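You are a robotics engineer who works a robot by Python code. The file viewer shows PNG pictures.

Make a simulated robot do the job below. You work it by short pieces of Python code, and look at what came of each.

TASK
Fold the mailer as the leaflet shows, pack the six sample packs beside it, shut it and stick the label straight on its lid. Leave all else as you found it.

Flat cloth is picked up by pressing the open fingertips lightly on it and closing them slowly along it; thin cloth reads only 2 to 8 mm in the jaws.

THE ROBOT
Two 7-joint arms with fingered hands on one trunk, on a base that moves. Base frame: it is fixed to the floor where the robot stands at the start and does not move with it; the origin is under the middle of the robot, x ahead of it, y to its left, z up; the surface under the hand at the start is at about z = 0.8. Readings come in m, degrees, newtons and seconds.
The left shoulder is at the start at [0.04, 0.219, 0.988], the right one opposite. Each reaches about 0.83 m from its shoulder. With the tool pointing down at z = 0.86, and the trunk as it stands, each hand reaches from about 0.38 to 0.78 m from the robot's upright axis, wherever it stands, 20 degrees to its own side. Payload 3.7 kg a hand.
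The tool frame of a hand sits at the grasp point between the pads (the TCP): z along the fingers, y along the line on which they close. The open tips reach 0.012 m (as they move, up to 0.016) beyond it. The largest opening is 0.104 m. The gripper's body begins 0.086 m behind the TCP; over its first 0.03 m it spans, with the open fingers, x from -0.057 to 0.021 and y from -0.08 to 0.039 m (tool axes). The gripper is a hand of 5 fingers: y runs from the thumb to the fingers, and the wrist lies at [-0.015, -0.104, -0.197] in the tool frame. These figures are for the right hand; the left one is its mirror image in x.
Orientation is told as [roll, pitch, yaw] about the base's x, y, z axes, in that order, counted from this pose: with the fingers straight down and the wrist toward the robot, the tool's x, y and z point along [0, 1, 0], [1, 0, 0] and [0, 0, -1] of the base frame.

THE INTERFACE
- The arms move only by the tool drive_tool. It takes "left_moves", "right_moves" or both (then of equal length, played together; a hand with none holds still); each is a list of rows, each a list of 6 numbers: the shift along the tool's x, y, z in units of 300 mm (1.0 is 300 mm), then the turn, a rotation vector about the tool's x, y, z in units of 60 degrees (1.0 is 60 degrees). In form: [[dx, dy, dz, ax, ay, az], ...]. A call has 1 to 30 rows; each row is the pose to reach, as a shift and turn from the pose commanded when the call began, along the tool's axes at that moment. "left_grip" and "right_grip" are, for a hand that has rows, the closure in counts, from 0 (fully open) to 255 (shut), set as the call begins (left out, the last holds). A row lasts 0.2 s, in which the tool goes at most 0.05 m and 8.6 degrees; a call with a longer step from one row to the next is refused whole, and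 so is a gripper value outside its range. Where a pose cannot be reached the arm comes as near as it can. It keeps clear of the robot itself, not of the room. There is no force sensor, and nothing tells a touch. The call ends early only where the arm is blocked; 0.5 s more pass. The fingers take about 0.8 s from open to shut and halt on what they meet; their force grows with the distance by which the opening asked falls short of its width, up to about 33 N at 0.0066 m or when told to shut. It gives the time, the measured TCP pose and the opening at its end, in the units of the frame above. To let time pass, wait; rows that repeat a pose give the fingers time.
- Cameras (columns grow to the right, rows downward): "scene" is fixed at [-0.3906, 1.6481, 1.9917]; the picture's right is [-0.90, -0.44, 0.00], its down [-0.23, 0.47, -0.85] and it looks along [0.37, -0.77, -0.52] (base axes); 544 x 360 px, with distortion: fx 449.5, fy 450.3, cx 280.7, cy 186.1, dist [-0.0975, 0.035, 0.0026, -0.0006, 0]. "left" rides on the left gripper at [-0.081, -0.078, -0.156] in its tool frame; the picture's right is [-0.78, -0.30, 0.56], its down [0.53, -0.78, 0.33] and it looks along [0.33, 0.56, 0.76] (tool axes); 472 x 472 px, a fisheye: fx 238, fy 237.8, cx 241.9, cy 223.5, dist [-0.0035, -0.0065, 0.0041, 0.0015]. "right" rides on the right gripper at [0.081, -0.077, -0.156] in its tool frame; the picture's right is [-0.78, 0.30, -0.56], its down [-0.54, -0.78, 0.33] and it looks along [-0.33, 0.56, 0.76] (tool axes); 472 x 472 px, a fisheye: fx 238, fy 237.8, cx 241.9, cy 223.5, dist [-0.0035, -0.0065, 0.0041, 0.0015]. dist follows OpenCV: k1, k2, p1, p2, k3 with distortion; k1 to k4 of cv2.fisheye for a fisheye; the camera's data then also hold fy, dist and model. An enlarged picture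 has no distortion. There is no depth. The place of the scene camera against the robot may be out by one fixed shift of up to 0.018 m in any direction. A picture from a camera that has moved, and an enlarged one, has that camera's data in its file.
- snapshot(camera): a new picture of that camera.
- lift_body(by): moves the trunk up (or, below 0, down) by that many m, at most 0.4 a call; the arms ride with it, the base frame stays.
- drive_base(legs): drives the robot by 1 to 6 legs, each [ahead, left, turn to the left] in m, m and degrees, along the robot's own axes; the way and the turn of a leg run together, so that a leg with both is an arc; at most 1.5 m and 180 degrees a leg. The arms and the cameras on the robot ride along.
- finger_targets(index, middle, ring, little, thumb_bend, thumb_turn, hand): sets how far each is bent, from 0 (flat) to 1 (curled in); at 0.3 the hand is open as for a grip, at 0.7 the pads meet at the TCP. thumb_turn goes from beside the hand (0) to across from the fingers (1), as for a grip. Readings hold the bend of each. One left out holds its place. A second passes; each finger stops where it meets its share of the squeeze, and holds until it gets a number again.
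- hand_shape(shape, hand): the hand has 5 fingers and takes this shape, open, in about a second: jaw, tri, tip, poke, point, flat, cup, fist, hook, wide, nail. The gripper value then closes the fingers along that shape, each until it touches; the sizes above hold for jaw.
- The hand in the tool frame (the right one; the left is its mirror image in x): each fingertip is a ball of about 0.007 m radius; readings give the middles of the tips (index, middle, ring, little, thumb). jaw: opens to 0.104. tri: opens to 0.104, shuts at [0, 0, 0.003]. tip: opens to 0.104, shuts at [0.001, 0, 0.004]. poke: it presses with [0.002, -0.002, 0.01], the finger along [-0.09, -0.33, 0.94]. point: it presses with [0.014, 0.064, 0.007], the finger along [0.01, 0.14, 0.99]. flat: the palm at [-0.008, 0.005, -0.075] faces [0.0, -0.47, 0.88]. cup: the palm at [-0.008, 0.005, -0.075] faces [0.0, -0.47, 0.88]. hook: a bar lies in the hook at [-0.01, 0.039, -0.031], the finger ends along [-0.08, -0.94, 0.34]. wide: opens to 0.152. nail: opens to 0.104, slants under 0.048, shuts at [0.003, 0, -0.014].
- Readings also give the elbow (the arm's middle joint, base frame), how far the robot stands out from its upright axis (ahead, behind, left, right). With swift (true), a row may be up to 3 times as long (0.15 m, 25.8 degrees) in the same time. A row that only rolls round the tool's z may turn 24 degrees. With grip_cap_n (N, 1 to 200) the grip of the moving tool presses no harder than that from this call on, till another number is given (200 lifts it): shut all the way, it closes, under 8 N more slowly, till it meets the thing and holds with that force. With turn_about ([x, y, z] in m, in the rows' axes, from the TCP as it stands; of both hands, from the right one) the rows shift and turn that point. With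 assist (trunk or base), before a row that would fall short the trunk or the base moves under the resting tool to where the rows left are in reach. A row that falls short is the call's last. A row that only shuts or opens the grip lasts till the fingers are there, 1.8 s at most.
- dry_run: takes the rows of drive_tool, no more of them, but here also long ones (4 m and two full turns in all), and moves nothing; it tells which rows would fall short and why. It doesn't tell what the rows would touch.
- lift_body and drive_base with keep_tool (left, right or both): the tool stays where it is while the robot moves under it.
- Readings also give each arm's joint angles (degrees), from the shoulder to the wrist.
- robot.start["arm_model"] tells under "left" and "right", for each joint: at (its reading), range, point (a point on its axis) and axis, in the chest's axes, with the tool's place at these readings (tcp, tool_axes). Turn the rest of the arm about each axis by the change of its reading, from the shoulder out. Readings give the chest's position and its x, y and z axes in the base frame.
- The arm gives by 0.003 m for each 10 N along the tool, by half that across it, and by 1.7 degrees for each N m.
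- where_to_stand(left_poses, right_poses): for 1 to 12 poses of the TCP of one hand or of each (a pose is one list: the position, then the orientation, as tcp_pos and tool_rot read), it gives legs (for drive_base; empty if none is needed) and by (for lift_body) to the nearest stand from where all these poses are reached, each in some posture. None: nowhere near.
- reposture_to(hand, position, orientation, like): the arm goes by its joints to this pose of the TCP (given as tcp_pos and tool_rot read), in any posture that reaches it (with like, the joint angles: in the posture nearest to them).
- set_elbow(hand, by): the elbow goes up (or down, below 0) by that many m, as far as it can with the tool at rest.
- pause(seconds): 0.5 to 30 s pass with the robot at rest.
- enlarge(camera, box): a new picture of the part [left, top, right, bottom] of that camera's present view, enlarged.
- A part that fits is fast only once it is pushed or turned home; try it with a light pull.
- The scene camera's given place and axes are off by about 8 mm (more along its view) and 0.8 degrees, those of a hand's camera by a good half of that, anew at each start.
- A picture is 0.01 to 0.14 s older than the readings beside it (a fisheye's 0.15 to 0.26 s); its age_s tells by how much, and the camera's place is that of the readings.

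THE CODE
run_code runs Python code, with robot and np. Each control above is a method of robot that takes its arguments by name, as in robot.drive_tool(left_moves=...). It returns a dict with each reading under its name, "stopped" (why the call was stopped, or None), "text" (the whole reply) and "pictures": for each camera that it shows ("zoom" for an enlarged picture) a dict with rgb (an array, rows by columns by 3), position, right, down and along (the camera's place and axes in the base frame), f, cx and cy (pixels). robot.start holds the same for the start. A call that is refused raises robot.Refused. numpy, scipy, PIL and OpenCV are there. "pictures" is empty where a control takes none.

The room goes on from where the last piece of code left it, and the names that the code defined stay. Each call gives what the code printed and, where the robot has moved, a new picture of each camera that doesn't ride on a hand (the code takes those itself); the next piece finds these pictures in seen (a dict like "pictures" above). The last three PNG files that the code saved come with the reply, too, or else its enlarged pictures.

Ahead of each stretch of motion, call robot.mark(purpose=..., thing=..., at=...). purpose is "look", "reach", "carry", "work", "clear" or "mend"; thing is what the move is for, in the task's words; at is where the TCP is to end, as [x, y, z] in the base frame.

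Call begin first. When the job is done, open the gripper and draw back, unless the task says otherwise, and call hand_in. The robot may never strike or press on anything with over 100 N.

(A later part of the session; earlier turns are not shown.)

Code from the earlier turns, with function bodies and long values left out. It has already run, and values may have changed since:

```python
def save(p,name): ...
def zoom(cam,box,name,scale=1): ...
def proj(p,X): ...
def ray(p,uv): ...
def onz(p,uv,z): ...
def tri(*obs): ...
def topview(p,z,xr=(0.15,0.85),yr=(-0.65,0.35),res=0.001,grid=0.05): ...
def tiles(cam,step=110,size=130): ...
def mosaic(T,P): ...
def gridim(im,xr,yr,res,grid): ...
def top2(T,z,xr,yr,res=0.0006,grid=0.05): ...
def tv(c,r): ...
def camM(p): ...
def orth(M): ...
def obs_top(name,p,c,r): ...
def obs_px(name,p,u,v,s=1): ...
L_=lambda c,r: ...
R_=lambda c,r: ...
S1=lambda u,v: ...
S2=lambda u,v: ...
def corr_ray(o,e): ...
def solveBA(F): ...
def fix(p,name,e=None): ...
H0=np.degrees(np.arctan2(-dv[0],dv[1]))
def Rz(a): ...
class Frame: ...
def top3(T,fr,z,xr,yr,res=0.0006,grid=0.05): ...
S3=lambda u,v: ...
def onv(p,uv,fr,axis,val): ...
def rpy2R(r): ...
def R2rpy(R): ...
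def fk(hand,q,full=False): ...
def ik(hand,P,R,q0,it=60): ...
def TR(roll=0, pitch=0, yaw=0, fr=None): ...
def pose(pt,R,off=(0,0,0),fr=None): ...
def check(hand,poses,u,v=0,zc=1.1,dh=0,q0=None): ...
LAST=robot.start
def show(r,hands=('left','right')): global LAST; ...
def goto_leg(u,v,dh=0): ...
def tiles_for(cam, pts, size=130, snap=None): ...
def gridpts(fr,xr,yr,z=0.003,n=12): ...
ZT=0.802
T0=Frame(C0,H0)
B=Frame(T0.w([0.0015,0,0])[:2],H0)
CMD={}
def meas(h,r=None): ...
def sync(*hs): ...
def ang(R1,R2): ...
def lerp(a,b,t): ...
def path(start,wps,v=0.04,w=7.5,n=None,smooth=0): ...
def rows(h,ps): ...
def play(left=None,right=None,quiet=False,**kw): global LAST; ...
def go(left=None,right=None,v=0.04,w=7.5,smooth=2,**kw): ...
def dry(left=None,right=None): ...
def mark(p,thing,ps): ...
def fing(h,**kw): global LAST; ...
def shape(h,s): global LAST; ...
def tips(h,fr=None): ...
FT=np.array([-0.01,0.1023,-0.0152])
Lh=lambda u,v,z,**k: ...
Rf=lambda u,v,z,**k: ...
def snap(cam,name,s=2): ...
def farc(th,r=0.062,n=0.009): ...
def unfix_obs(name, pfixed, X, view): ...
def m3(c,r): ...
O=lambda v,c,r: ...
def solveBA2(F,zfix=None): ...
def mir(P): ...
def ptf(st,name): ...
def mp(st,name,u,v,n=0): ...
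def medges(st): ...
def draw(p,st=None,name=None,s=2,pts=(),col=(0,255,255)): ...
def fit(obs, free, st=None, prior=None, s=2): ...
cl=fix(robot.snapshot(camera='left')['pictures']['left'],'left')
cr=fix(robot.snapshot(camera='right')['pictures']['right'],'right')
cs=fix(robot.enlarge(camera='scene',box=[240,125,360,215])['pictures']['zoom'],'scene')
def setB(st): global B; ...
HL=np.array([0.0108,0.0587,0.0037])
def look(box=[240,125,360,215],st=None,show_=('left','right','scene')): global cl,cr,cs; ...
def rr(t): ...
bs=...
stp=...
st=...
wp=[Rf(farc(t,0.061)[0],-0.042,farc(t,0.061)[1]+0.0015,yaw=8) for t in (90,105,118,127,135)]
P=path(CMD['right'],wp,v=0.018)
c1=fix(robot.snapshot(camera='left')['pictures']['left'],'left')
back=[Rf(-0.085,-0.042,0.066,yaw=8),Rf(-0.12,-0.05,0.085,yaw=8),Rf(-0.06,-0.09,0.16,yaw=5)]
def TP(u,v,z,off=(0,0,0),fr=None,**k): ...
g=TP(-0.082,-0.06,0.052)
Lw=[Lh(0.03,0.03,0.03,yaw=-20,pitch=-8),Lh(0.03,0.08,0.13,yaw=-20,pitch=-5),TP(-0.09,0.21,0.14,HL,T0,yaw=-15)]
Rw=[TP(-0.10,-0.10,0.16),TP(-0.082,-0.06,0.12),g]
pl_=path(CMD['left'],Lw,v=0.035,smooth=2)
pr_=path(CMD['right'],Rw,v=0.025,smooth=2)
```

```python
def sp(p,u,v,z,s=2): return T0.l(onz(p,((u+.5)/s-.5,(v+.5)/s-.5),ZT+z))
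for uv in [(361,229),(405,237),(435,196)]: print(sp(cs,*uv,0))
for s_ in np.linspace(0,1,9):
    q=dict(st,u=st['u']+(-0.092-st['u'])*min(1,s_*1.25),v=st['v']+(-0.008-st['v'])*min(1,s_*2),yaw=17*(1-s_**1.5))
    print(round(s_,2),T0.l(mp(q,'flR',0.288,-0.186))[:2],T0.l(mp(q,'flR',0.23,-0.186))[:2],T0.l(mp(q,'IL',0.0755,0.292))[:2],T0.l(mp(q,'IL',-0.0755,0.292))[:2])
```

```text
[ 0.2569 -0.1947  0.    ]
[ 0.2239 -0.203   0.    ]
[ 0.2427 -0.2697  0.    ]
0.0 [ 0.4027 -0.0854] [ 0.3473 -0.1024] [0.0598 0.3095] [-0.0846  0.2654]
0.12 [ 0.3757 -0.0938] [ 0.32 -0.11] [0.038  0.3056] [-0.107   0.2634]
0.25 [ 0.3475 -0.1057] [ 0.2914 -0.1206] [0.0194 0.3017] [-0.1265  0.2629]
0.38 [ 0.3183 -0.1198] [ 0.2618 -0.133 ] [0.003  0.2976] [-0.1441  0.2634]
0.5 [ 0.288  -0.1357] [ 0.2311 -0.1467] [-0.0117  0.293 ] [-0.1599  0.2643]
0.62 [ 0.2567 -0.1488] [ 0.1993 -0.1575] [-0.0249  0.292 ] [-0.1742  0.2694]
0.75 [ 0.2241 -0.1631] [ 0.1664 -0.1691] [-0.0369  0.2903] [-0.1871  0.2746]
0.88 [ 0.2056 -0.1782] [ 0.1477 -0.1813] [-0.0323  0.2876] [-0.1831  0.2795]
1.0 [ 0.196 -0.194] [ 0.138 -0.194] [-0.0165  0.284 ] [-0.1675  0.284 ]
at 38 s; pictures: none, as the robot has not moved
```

```python
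wp=[]
for s_ in np.linspace(0,1,9)[1:]:
    q=dict(st,u=st['u']+(-0.092-st['u'])*min(1,s_*1.2),v=st['v']+(-0.01-st['v'])*min(1,s_*2),yaw=17*(1-s_**1.5))
    fr=Frame(T0.w([q['u'],q['v'],0])[:2],H0+q['yaw']); wp.append(TP(-0.082,-0.06,0.053,fr=fr))
mark('work','mailer',wp[-1])
play(right=[CMD['right']],right_grip=255,grip_cap_n=20)
print(LAST['right_fingertips'])
go(right=wp,v=0.02,smooth=1)
st=q; look(st=st)
```

```text
t 40.8 stopped: None | base [-0.1929, -0.1019, -9.3] chest z 1.1244
  right tcp(T) [ 0.012  -0.0731  0.0525] rpy(T) [-0.2  0.1 17.4] w 0.0014 jaw q [  89   27 -103   85   60  -51   54] elb [-0.26 -0.35  0.32]
   off cmd(T) [-0.0003  0.0001  0.0005] 0.4 deg
[[0.0072, 0.0052, 0.0031], [-0.0111, 0.0049, 0.0025], [-0.0275, 0.0038, 0.0006], [-0.0423, 0.003, -0.012], [0.0, -0.0081, 0.002]]
t 43.3 stopped: None | base [-0.1929, -0.1019, -9.3] chest z 1.1283
  right tcp(T) [-0.1738 -0.0697  0.0551] rpy(T) [-0.  -0.1  0.2] w 0.0014 jaw q [  87   32 -104  128   42  -85  101] elb [-0.27 -0.37  0.31]
   off cmd(T) [0.0002 0.0003 0.0021] 0.2 deg
at 43 s; pictures: scene, a.png, b.png, c.png
```

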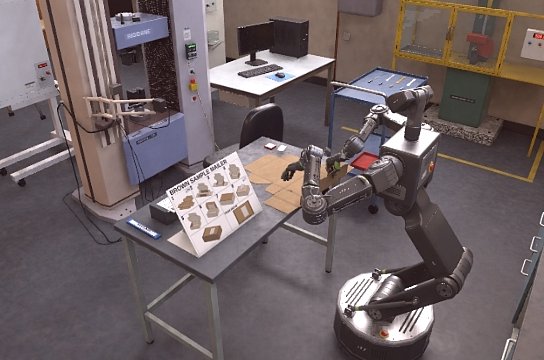

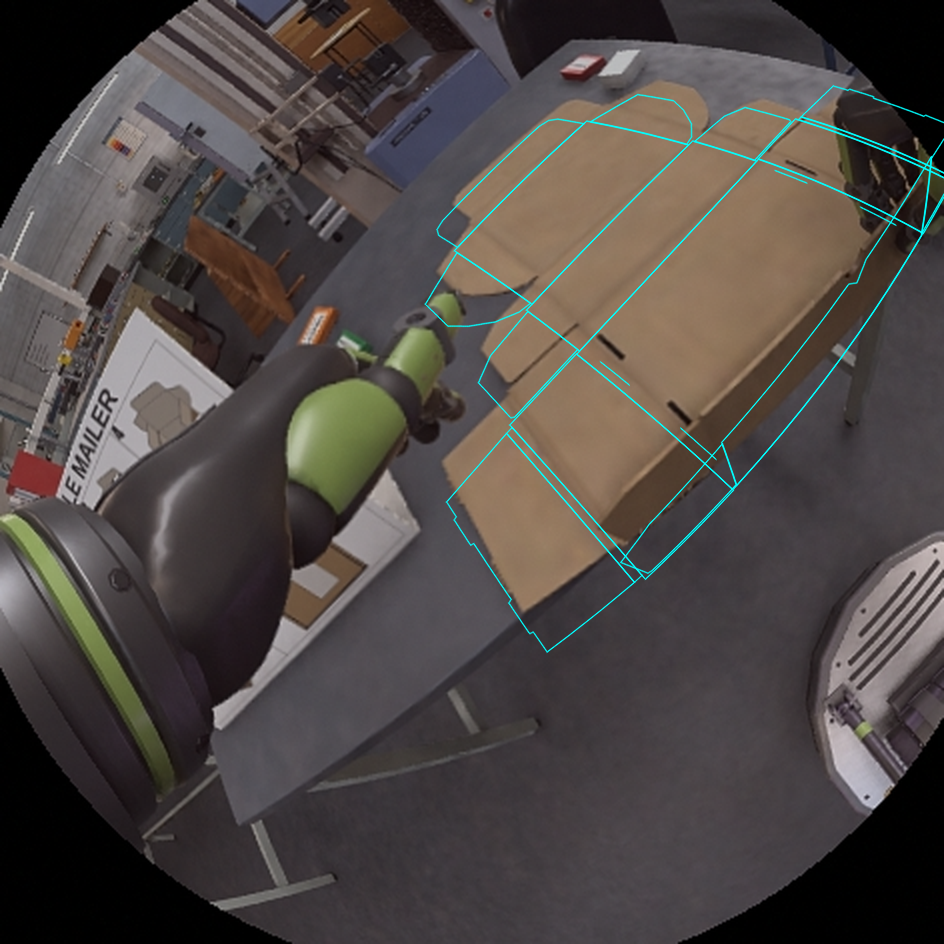

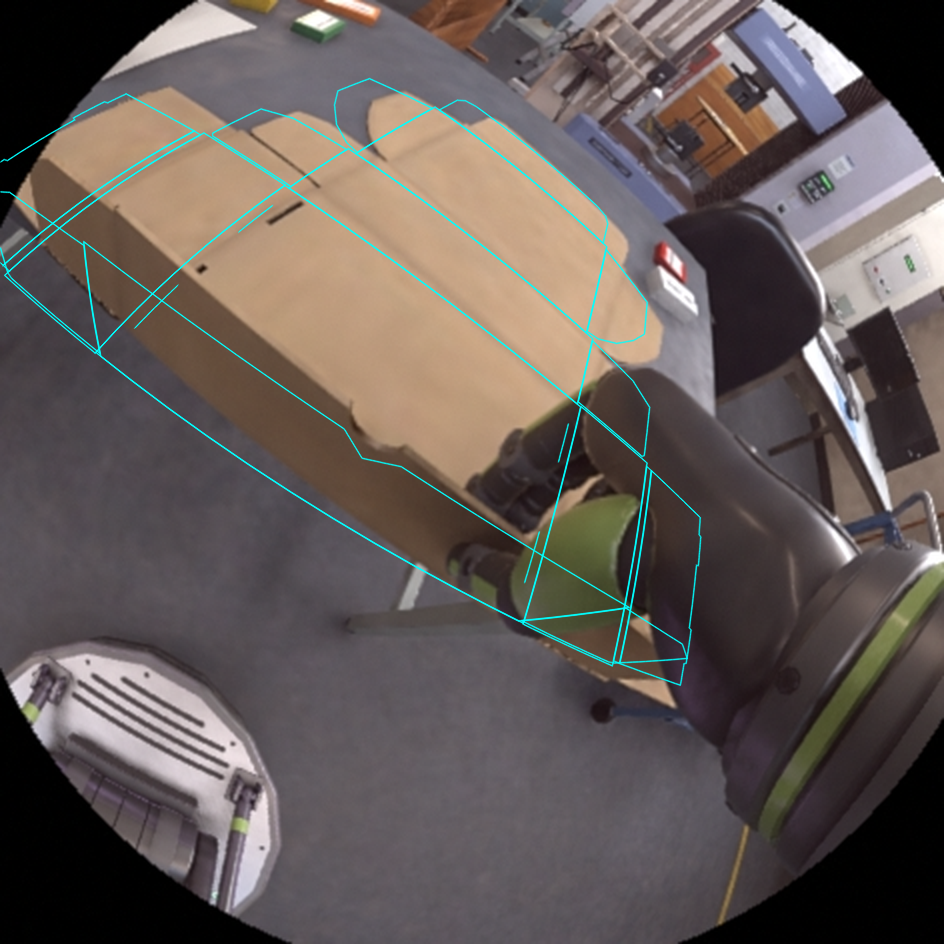

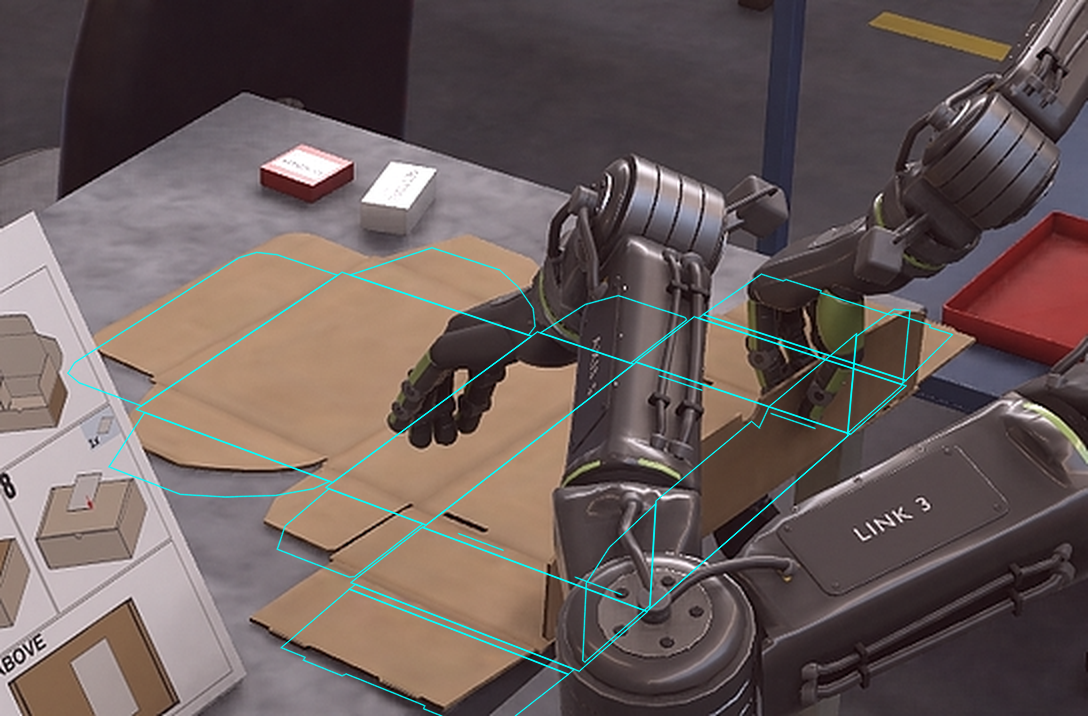

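```python
obs=[(cl,(599,337),'base',0.06,0.122),(cl,(623,357),'base',0.0263,0.122),(cl,(669,403),'base',-0.0263,0.122),(cl,(442,461),'IL',0.0755,0.289),(cl,(524,613),'IL',-0.0755,0.289),(cl,(786,162),'base',0.06,-0.122),(cl,(816,174),'base',0.0263,-0.122),
(cs,(446,513),'base',0.06,0.122),(cs,(487,530),'base',0.0263,0.122),(cs,(250,620),'IL',0.0755,0.289),(cs,(444,707),'IL',-0.0755,0.289),(cs,(974,338),'IR',-0.0755,-0.289),(cs,(468,235),'flR',0.288,-0.186),(cr,(302,204),'base',0.06,0.122),(cr,(269,222),'base',0.0263,0.122),(cr,(352,402),'F',-0.159,0.011),(cr,(406,446),'F',-0.159,-0.011),(cr,(117,205),'F',-0.159,0.1255)]
st=fit(obs,['u','v','z','yaw','F'],st=st); draw(cs,st,'a.png');
```

```text
{'u': '-0.0849+-0.0004', 'v': '-0.0176+-0.0003', 'z': '0.0039+-0.0004', 'yaw': '-5.1+-0.1', 'F': '89.7+-0.5'}
res mm [2.4 3.  2.1 2.2 1.6 1.7 2.9 0.3 1.1 3.  2.1 1.9 2.3 2.4 1.3 2.7 2.1 2.6]
at 43 s; pictures: a.png
```

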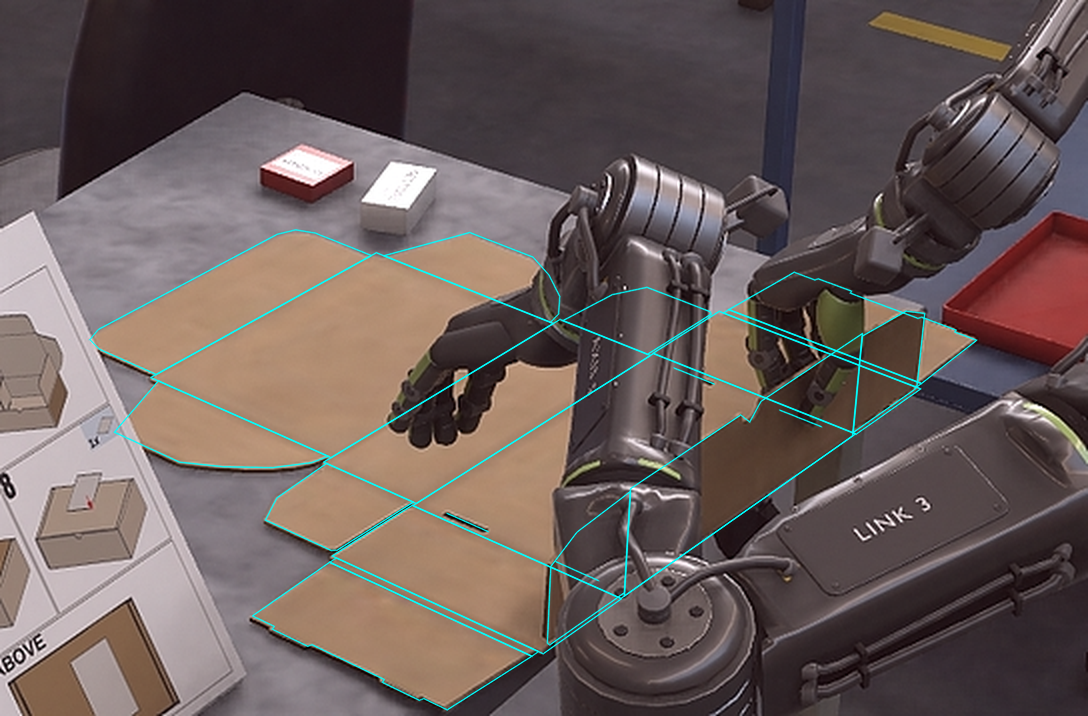

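```python
P,R=CMD['right']; R2=Rz(5.3)@R; P2=P+T0.R@np.array([-0.005,0,-0.001])
mark('work','mailer',(P2,R2))
go(right=[(P2,R2)],v=0.004,w=2)
c1=fix(robot.snapshot(camera='right')['pictures']['right'],'right')
play(right=[CMD['right']]*2,right_grip=110,grip_cap_n=200,quiet=True)
def rel_stance(ps,new,old=None):
    # pose that, riding with the base to stance new=(u,v,dh), becomes ps
    x,y,h=LAST['robot x, y, heading']; o1=np.array([x,y,0]); o2=T0.w([new[0],new[1],0]); o2[2]=0
    Q=Rz(h)@Rz(H0+new[2]).T; return (o1+Q@(ps[0]-o2),Q@ps[1])
NEW=(-0.45,-0.15,25)
pre=rel_stance(TP(0.145,-0.26,0.07,FT,T0,yaw=90,pitch=15),NEW)
wp=[(P2+[0,0,0.075],R2),TP(-0.15,-0.24,0.15,fr=T0,yaw=25,pitch=5),pre]
dry(right=wp)
mark('reach','mailer back wall',pre)
go(right=wp,v=0.04)
shape('right','flat')
look(st=dict(st,u=-0.095,v=-0.01,yaw=0,z=0.002))
```

```text
t 44.3 stopped: None | base [-0.1929, -0.1019, -9.3] chest z 1.1283
  right tcp(T) [-0.1785 -0.0718  0.0547] rpy(T) [-0.1 -0.1  5.3] w 0.0009 jaw q [  88   34 -104  129   41  -82   97] elb [-0.27 -0.38  0.31]
   off cmd(T) [ 0.0005 -0.0018  0.0027] 0.1 deg
every row is in reach
right fingertips at the last pose, as now bent (base frame): [[0.191, -0.568, 0.838], [0.205, -0.577, 0.838], [0.218, -0.587, 0.842], [0.23, -0.596, 0.854], [0.155, -0.631, 0.82]]
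t 49.1 stopped: None | base [-0.1929, -0.1019, -9.3] chest z 1.1298
  right tcp(T) [-0.1384 -0.4349  0.0318] rpy(T) [  0.3 -15.2  64.8] w 0.0581 jaw q [ 74  77 -96  70 151 -63 -97] elb [-0.46 -0.52  0.3 ]
   off cmd(T) [ 0.0017 -0.0016  0.003 ] 0.4 deg
right flat bend [0.02, 0.02, 0.02, 0.07, 0.73, 0.2] 0.0959 
 [[ 0.011   0.0945 -0.0225]
 [-0.0109  0.1043 -0.0172]
 [-0.0323  0.0953 -0.0209]
 [-0.0541  0.0717 -0.032 ]
 [ 0.0464  0.0527 -0.0455]] None
at 50 s; pictures: scene, a.png, b.png, c.png
```

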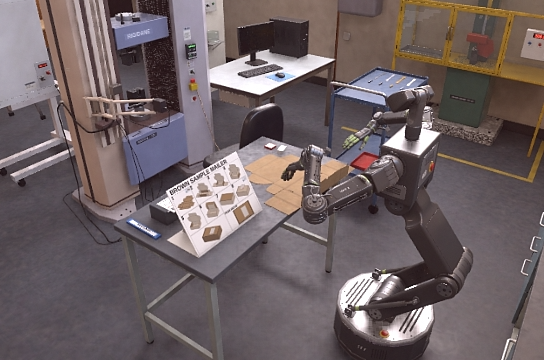

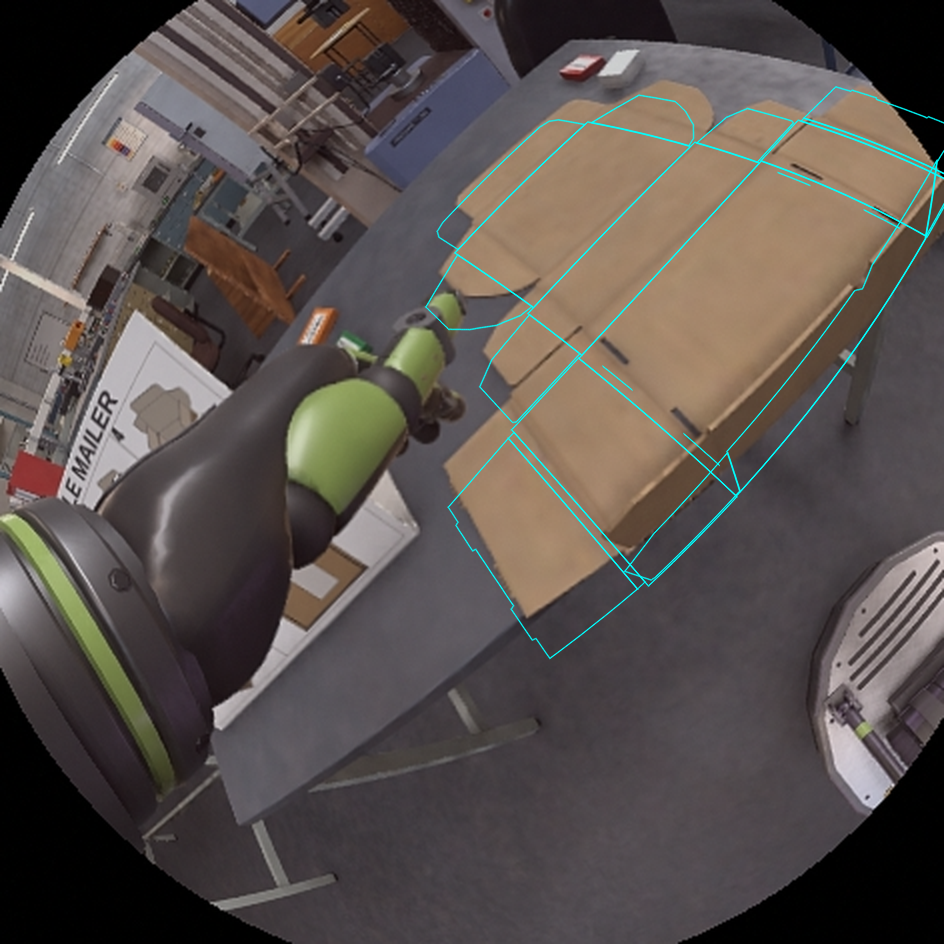

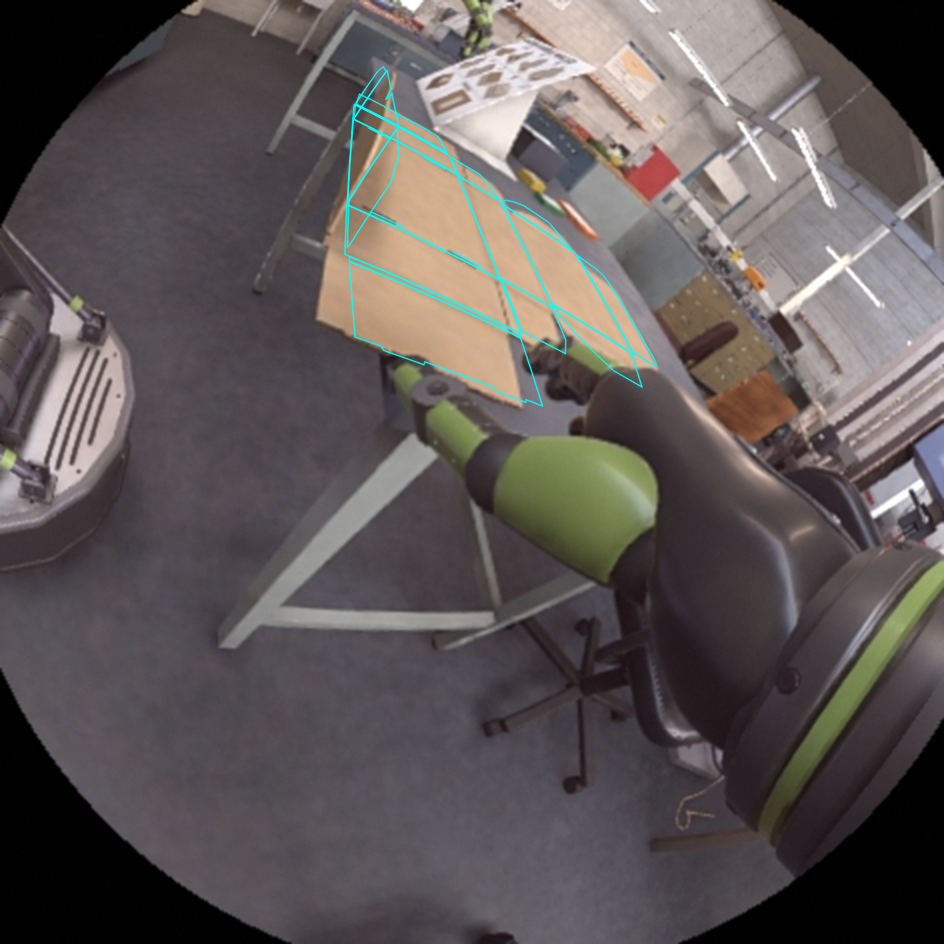

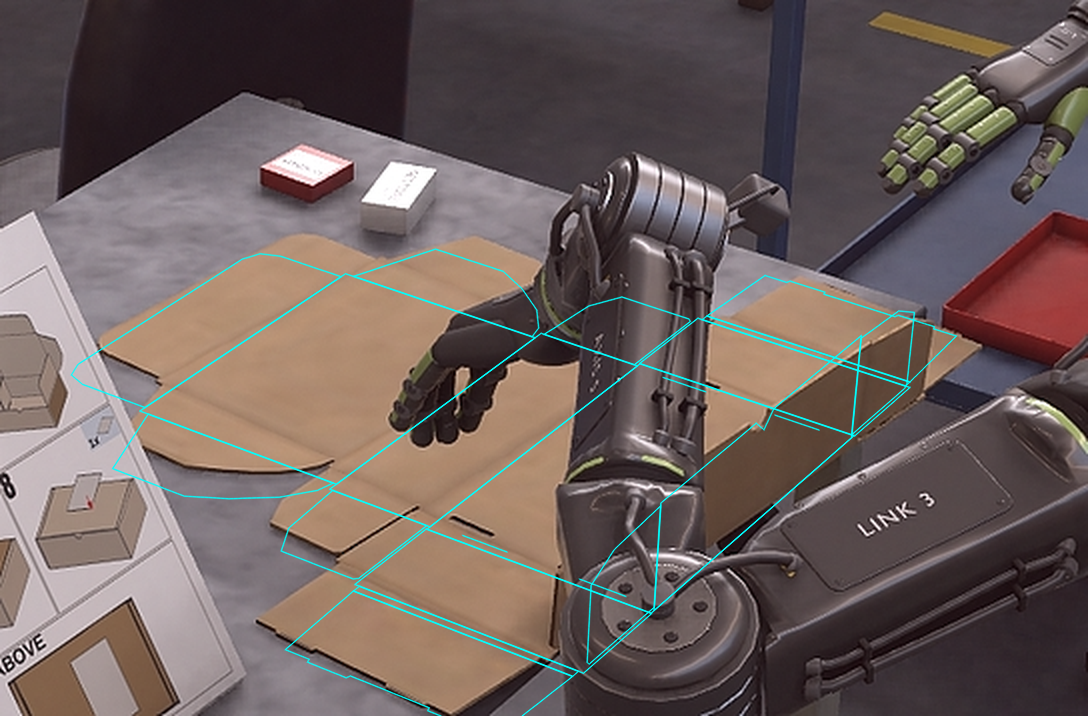

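```python
mark('reach','mailer back wall',TP(0.145,-0.26,0.07,FT,T0,yaw=90,pitch=15))
r=robot.drive_base(legs=[goto_leg(*NEW)]); show(r); sync()
print(T0.l(list(r['robot x, y, heading'][:2])+[0]),r['robot x, y, heading'][2]-H0)
st.update(u=-0.089,v=-0.018,yaw=-5,z=0.002)
look(st=st)
```

```text
t 52.1 stopped: None | base [-0.0856, -0.2688, 15.5] chest z 1.1289
  left tcp(T) [-0.1468  0.2293  0.1445] rpy(T) [ 0.1 -0.1  9.9] w 0.0452 fingers q [ 60  63 -51 129  60 -80  44] elb [-0.49  0.37  0.26]
  right tcp(T) [ 0.1363 -0.3547  0.0298] rpy(T) [  0.2 -15.1  89.9] w 0.0001 flat q [ 74  77 -96  70 151 -63 -97] elb [-0.12 -0.57  0.3 ]
[-0.4509 -0.1478 -0.802 ] 24.812114353701745
at 52 s; pictures: scene, a.png, b.png, c.png
```

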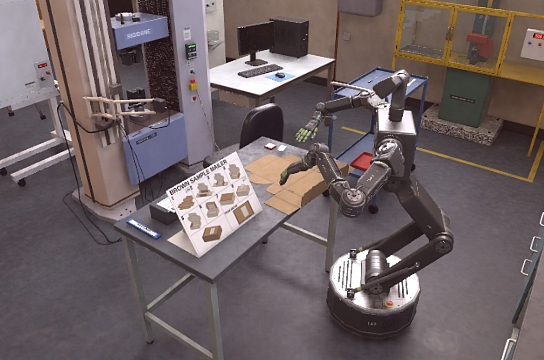

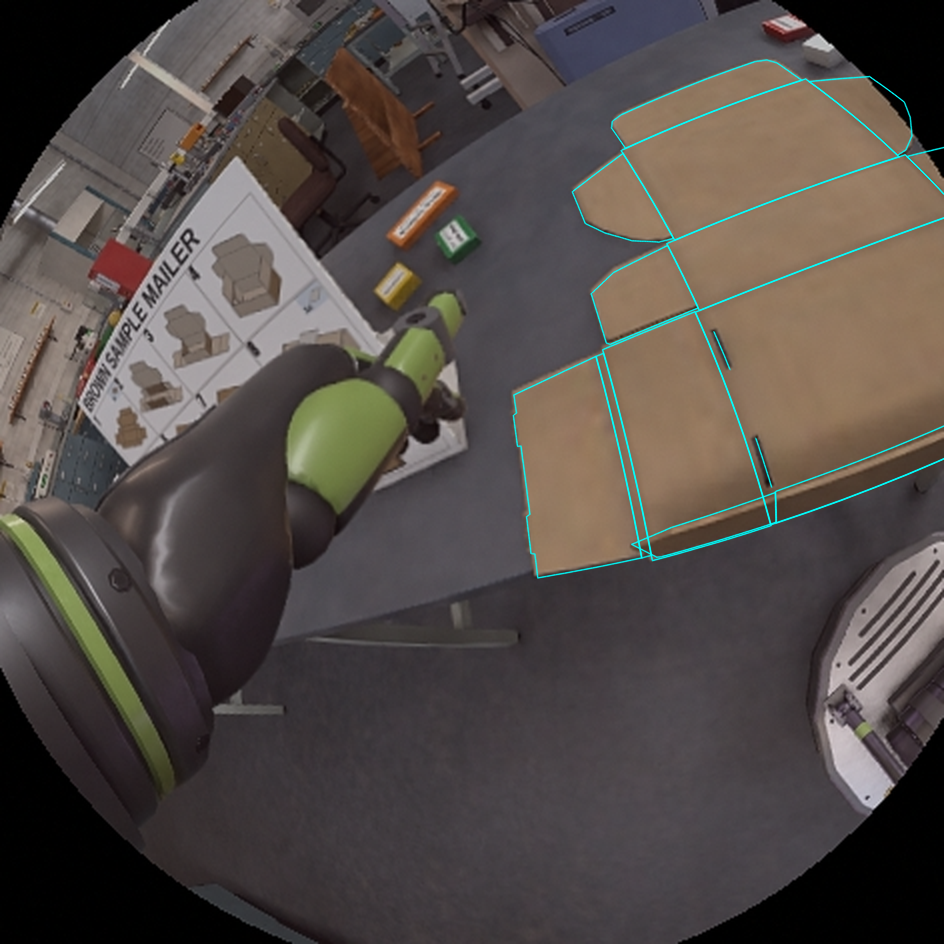

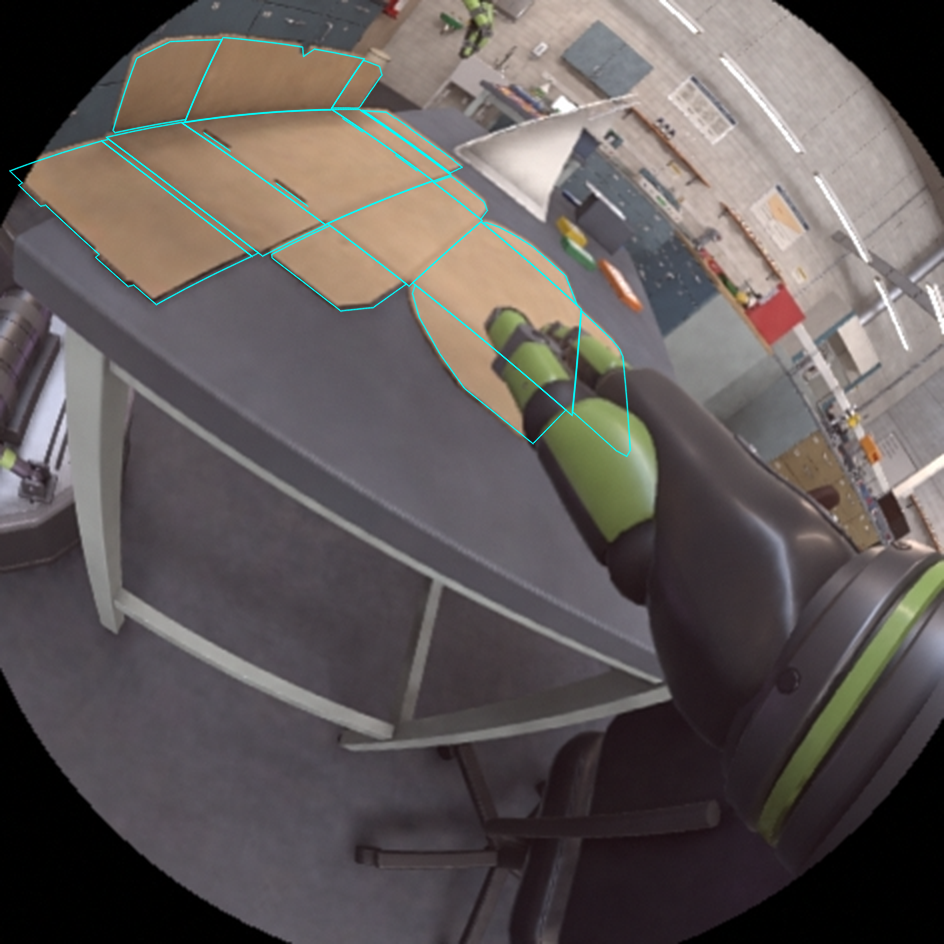

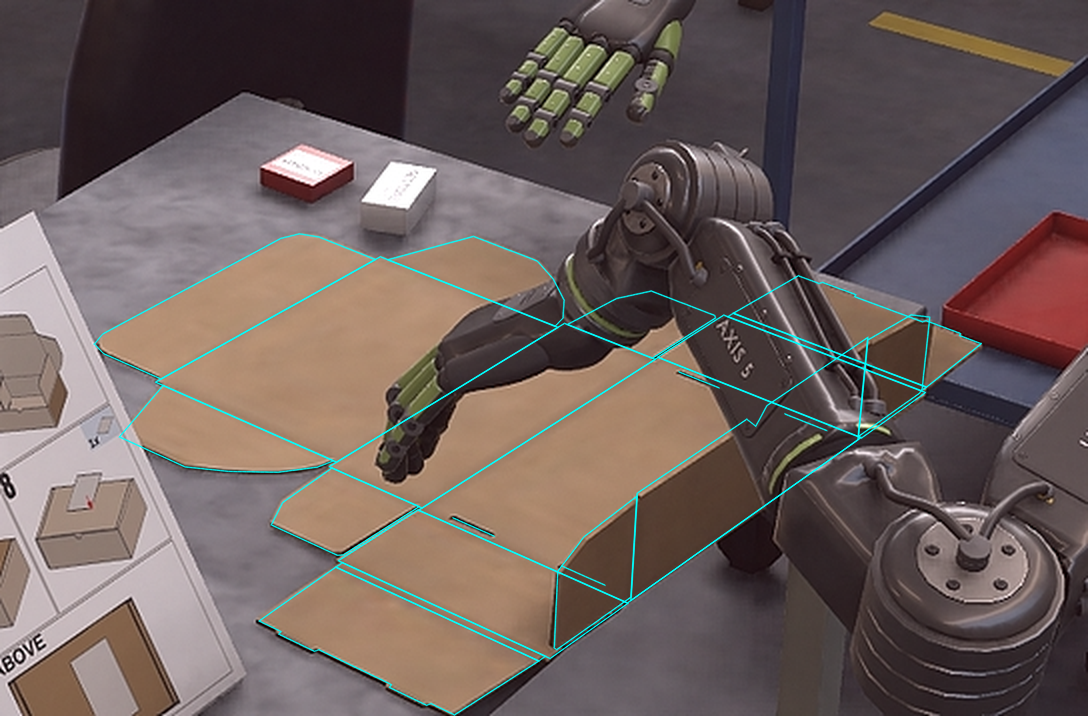

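```python
st['z']=0.001; setB(st)
a=Lh(-0.055,0.266,0.0062,yaw=-10)
b=(a[0]+T0.R@np.array([-0.04,-0.008,0]),Rz(4)@a[1])
wp=[Lh(-0.055,0.266,0.04,yaw=-10),a]
dry(left=wp+[b])
mark('reach','mailer left wing',a)
go(left=[wp[0],Lh(-0.055,0.266,0.018,yaw=-10)],v=0.035,quiet=True)
sync('left')
go(left=[a],v=0.008)
print(tips('left',T0))
mark('work','mailer left wing',b)
go(left=[b],v=0.008)
print(tips('left',T0))
look()
```

```text
every row is in reach
left fingertips at the last pose, as now bent (base frame): [[0.258, 0.06, 0.809], [0.263, 0.076, 0.809], [0.271, 0.091, 0.812], [0.274, 0.11, 0.831], [0.243, 0.028, 0.859]]
t 54.2 stopped: None | base [-0.0856, -0.2688, 15.5] chest z 1.1288
  left tcp(T) [-0.1761  0.2562  0.0119] rpy(T) [ -0.1  -0.2 -15.4] w 0.0452 fingers q [ 41  72 -57 118  69 -46   3] elb [-0.56  0.37  0.25]
   off cmd(T) [ 0.004  -0.0003  0.002 ] 0.4 deg
[[-0.1214  0.2348  0.0096]
 [-0.1188  0.251   0.0088]
 [-0.1106  0.2666  0.0117]
 [-0.1096  0.2871  0.0308]
 [-0.1333  0.2022  0.0593]]
t 56.1 stopped: None | base [-0.0856, -0.2689, 15.5] chest z 1.1288
  left tcp(T) [-0.2162  0.2475  0.0117] rpy(T) [ -0.1  -0.3 -11.2] w 0.0454 fingers q [ 36  80 -57 126  62 -41  14] elb [-0.59  0.37  0.28]
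   off cmd(T) [ 0.0039 -0.001   0.0018] 0.4 deg
[[-0.1601  0.2302  0.0095]
 [-0.1573  0.2463  0.0089]
 [-0.1517  0.2627  0.0116]
 [-0.1522  0.2832  0.0307]
 [-0.1696  0.1968  0.0592]]
at 56 s; pictures: scene, a.png, b.png, c.png
```

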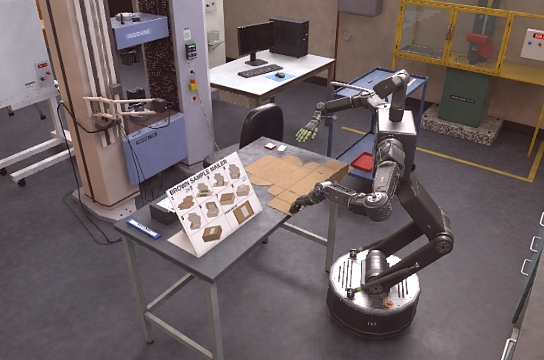

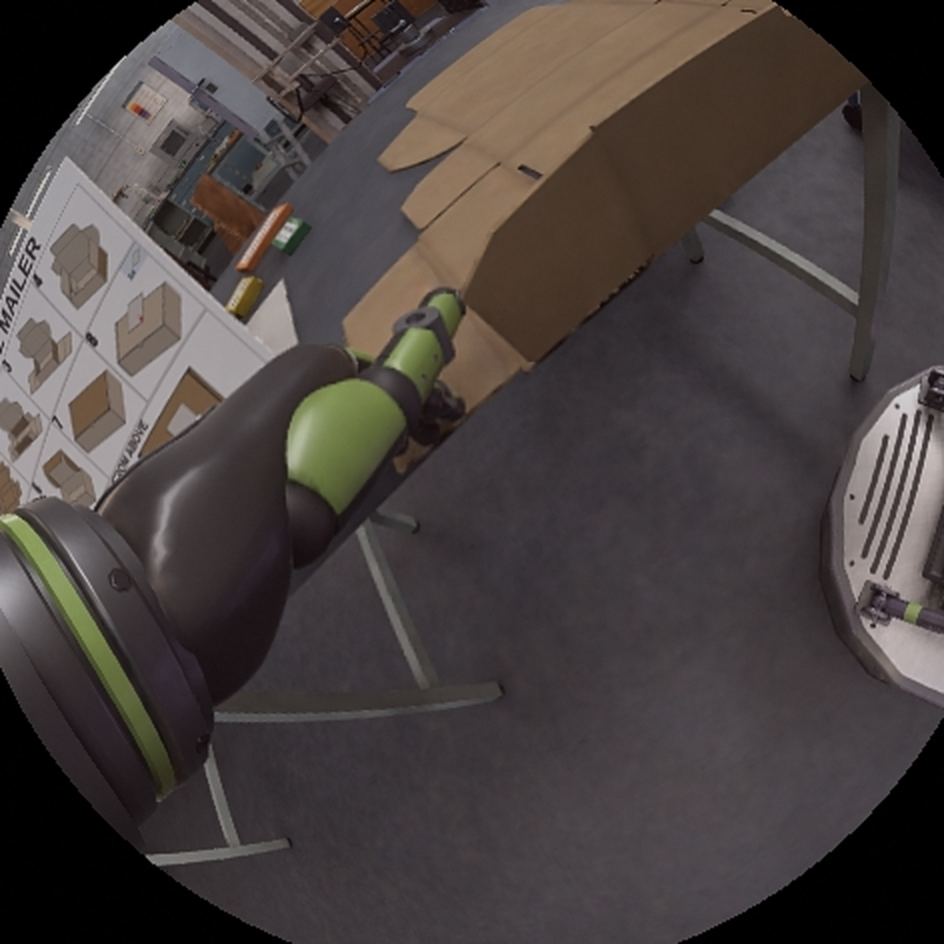

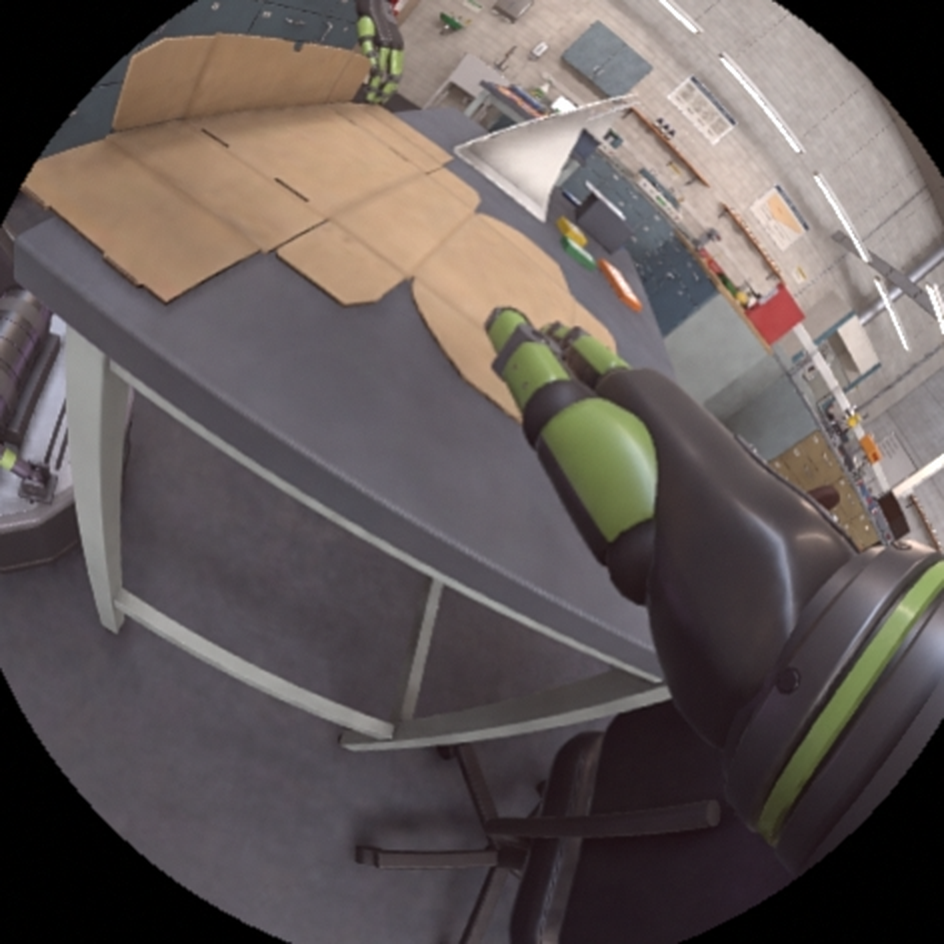

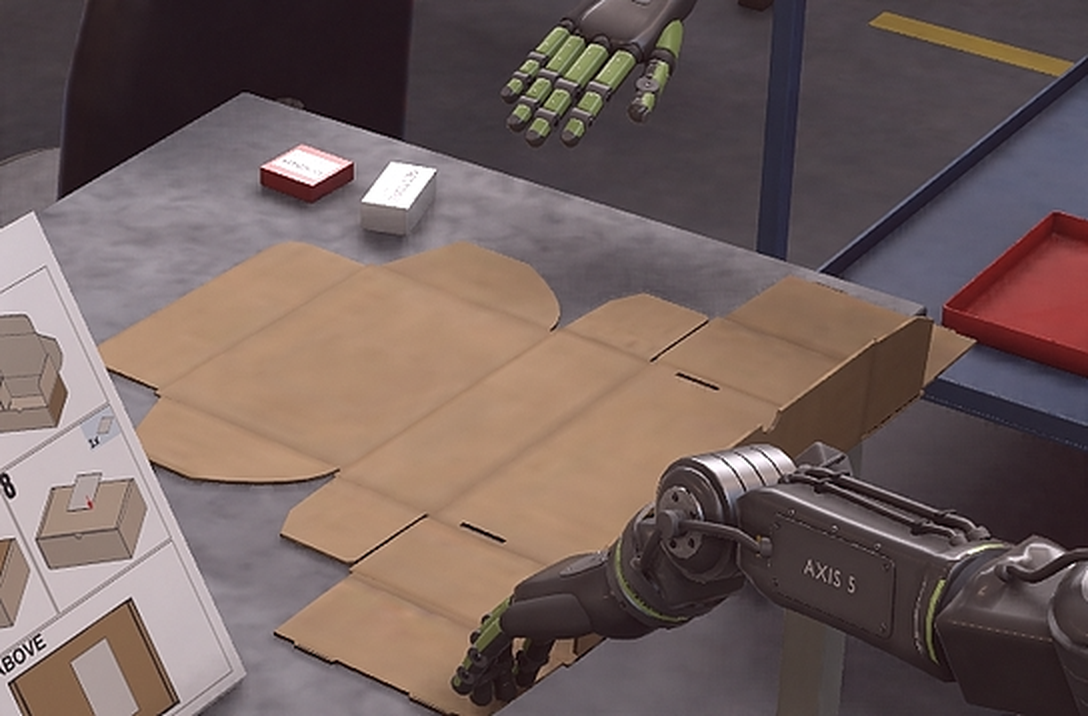

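```python
obs=[(cs,(461,524),'base',0.06,0.122),(cs,(503,540),'base',0.0263,0.122),(cs,(677,374),'base',0.06,-0.122),(cs,(718,388),'base',0.0263,-0.122),(cs,(275,633),'IL',0.0755,0.289),(cs,(975,340),'IR',-0.0755,-0.289),(cs,(464,242),'flR',0.288,-0.186),(cs,(792,278),'IR',0.0755,-0.289),
(cr,(202,130),'base',-0.06,-0.122),(cr,(228,147),'base',-0.0263,-0.122),(cr,(276,178),'base',0.0263,-0.122),(cr,(308,201),'base',0.06,-0.122),(cr,(168,299),'IR',0.0755,-0.289),(cr,(452,158),'IL',0.0755,0.289),(cl,(343,321),'IL',0.0755,0.289),(cl,(529,372),'SL',-0.0825,0.207),(cl,(591,127),'F',-0.159,0.1255)]
st=fit(obs,['u','v','z','yaw','F'],st=st); setB(st); print(tips('left'))
print(T0.l(mp(st,'IL',-0.0755,0.289)),T0.l(mp(st,'IL',-0.079,0.2135)))
z1=fix(robot.enlarge(camera='left',box=[160,150,290,280])['pictures']['zoom'],'left'); draw(z1,st,'a.png',pts=[T0.w([-0.131,v,0]) for v in np.arange(0.1,0.5,0.02)]);
```

```text
{'u': '-0.0960+-0.0003', 'v': '-0.0173+-0.0004', 'z': '0.0023+-0.0003', 'yaw': '-2.9+-0.1', 'F': '86.5+-1.2'}
res mm [2.1 3.3 1.5 2.2 1.7 2.2 0.7 2.2 0.5 1.9 1.5 1.6 2.1 4.8 2.7 2.  0.5]
[[-0.0765  0.2439  0.0095]
 [-0.0746  0.2601  0.0089]
 [-0.0697  0.2768  0.0116]
 [-0.0713  0.2972  0.0307]
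 [-0.0844  0.2101  0.0592]]
[-0.1568  0.2752  0.0033] [-0.1641  0.2     0.0033]
at 56 s; pictures: a.png
```

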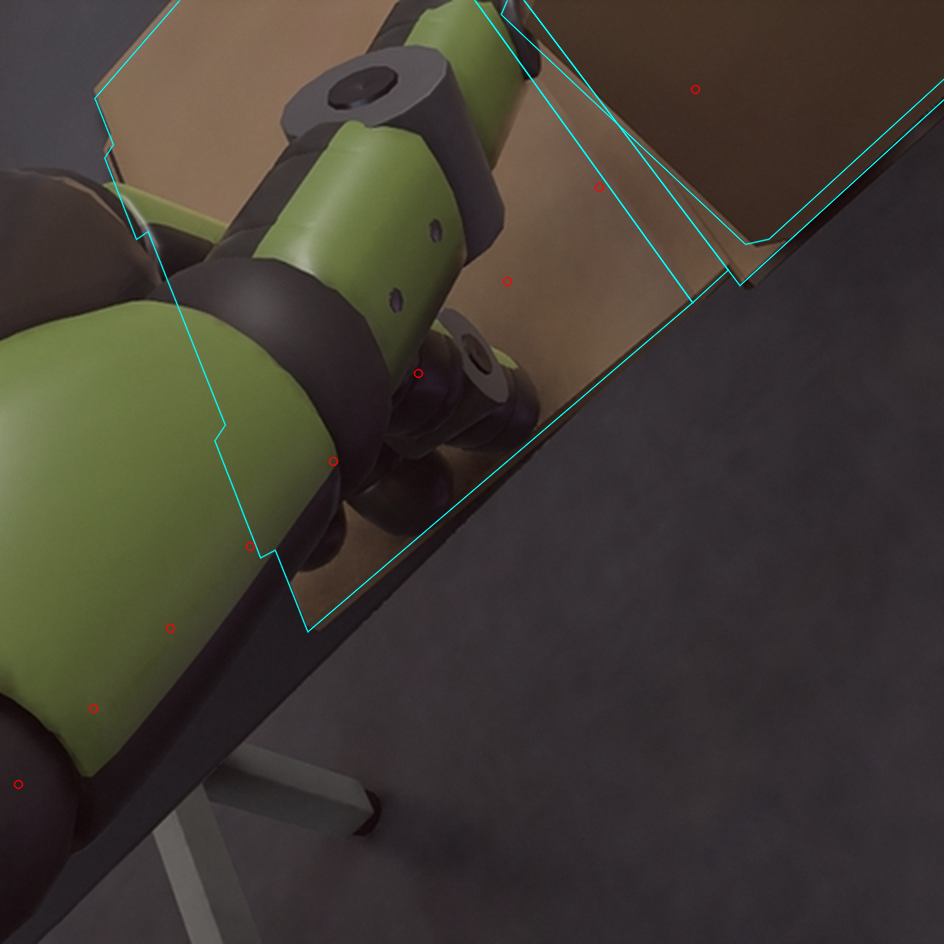

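```python
P,R=CMD['left']
l1=(P+T0.R@np.array([0.004,0,0.0012]),R); l2=(P+T0.R@np.array([0.0042,0,-0.0085]),R)
Rp=lambda u,v,z,**k:TP(u,v,z,FT,**k)
r1=Rp(0.245,-0.21,0.018,yaw=90,pitch=18)
mark('work','mailer left wing',l2)
pr_=path(CMD['right'],[r1],v=0.01)
play(left=[l1]+path(l1,[l2],n=len(pr_)),right=pr_)
print(tips('left',T0)); print(tips('right'))
look()
```

```text
t 58.7 stopped: None | base [-0.0856, -0.2689, 15.5] chest z 1.1276
  left tcp(T) [-0.2138  0.248   0.0029] rpy(T) [ -0.1  -0.8 -11.5] w 0.0454 fingers q [ 35  79 -58 125  61 -41  14] elb [-0.59  0.37  0.27]
  right tcp(T) [ 0.1217 -0.3296 -0.0269] rpy(T) [ -0.3 -18.1  87.5] w 0.0001 flat q [  61   74  -91   72  158  -54 -105] elb [-0.12 -0.57  0.28]
   off cmd(T) [ 0.0021 -0.0005  0.0015] 0.9 deg
   off cmd(T) [-0.0017  0.0017  0.0012] 0.4 deg
[[-0.1577  0.2304  0.0012]
 [-0.1596  0.2472 -0.0004]
 [-0.1505  0.2626  0.0035]
 [-0.1497  0.2834  0.0224]
 [-0.1679  0.1971  0.0508]]
[[ 0.2205 -0.2172  0.0255]
 [ 0.2431 -0.2056  0.0255]
 [ 0.2657 -0.215   0.0263]
 [ 0.2877 -0.2397  0.0318]
 [ 0.1933 -0.2634  0.0348]]
at 59 s; pictures: scene, a.png, b.png, c.png
```

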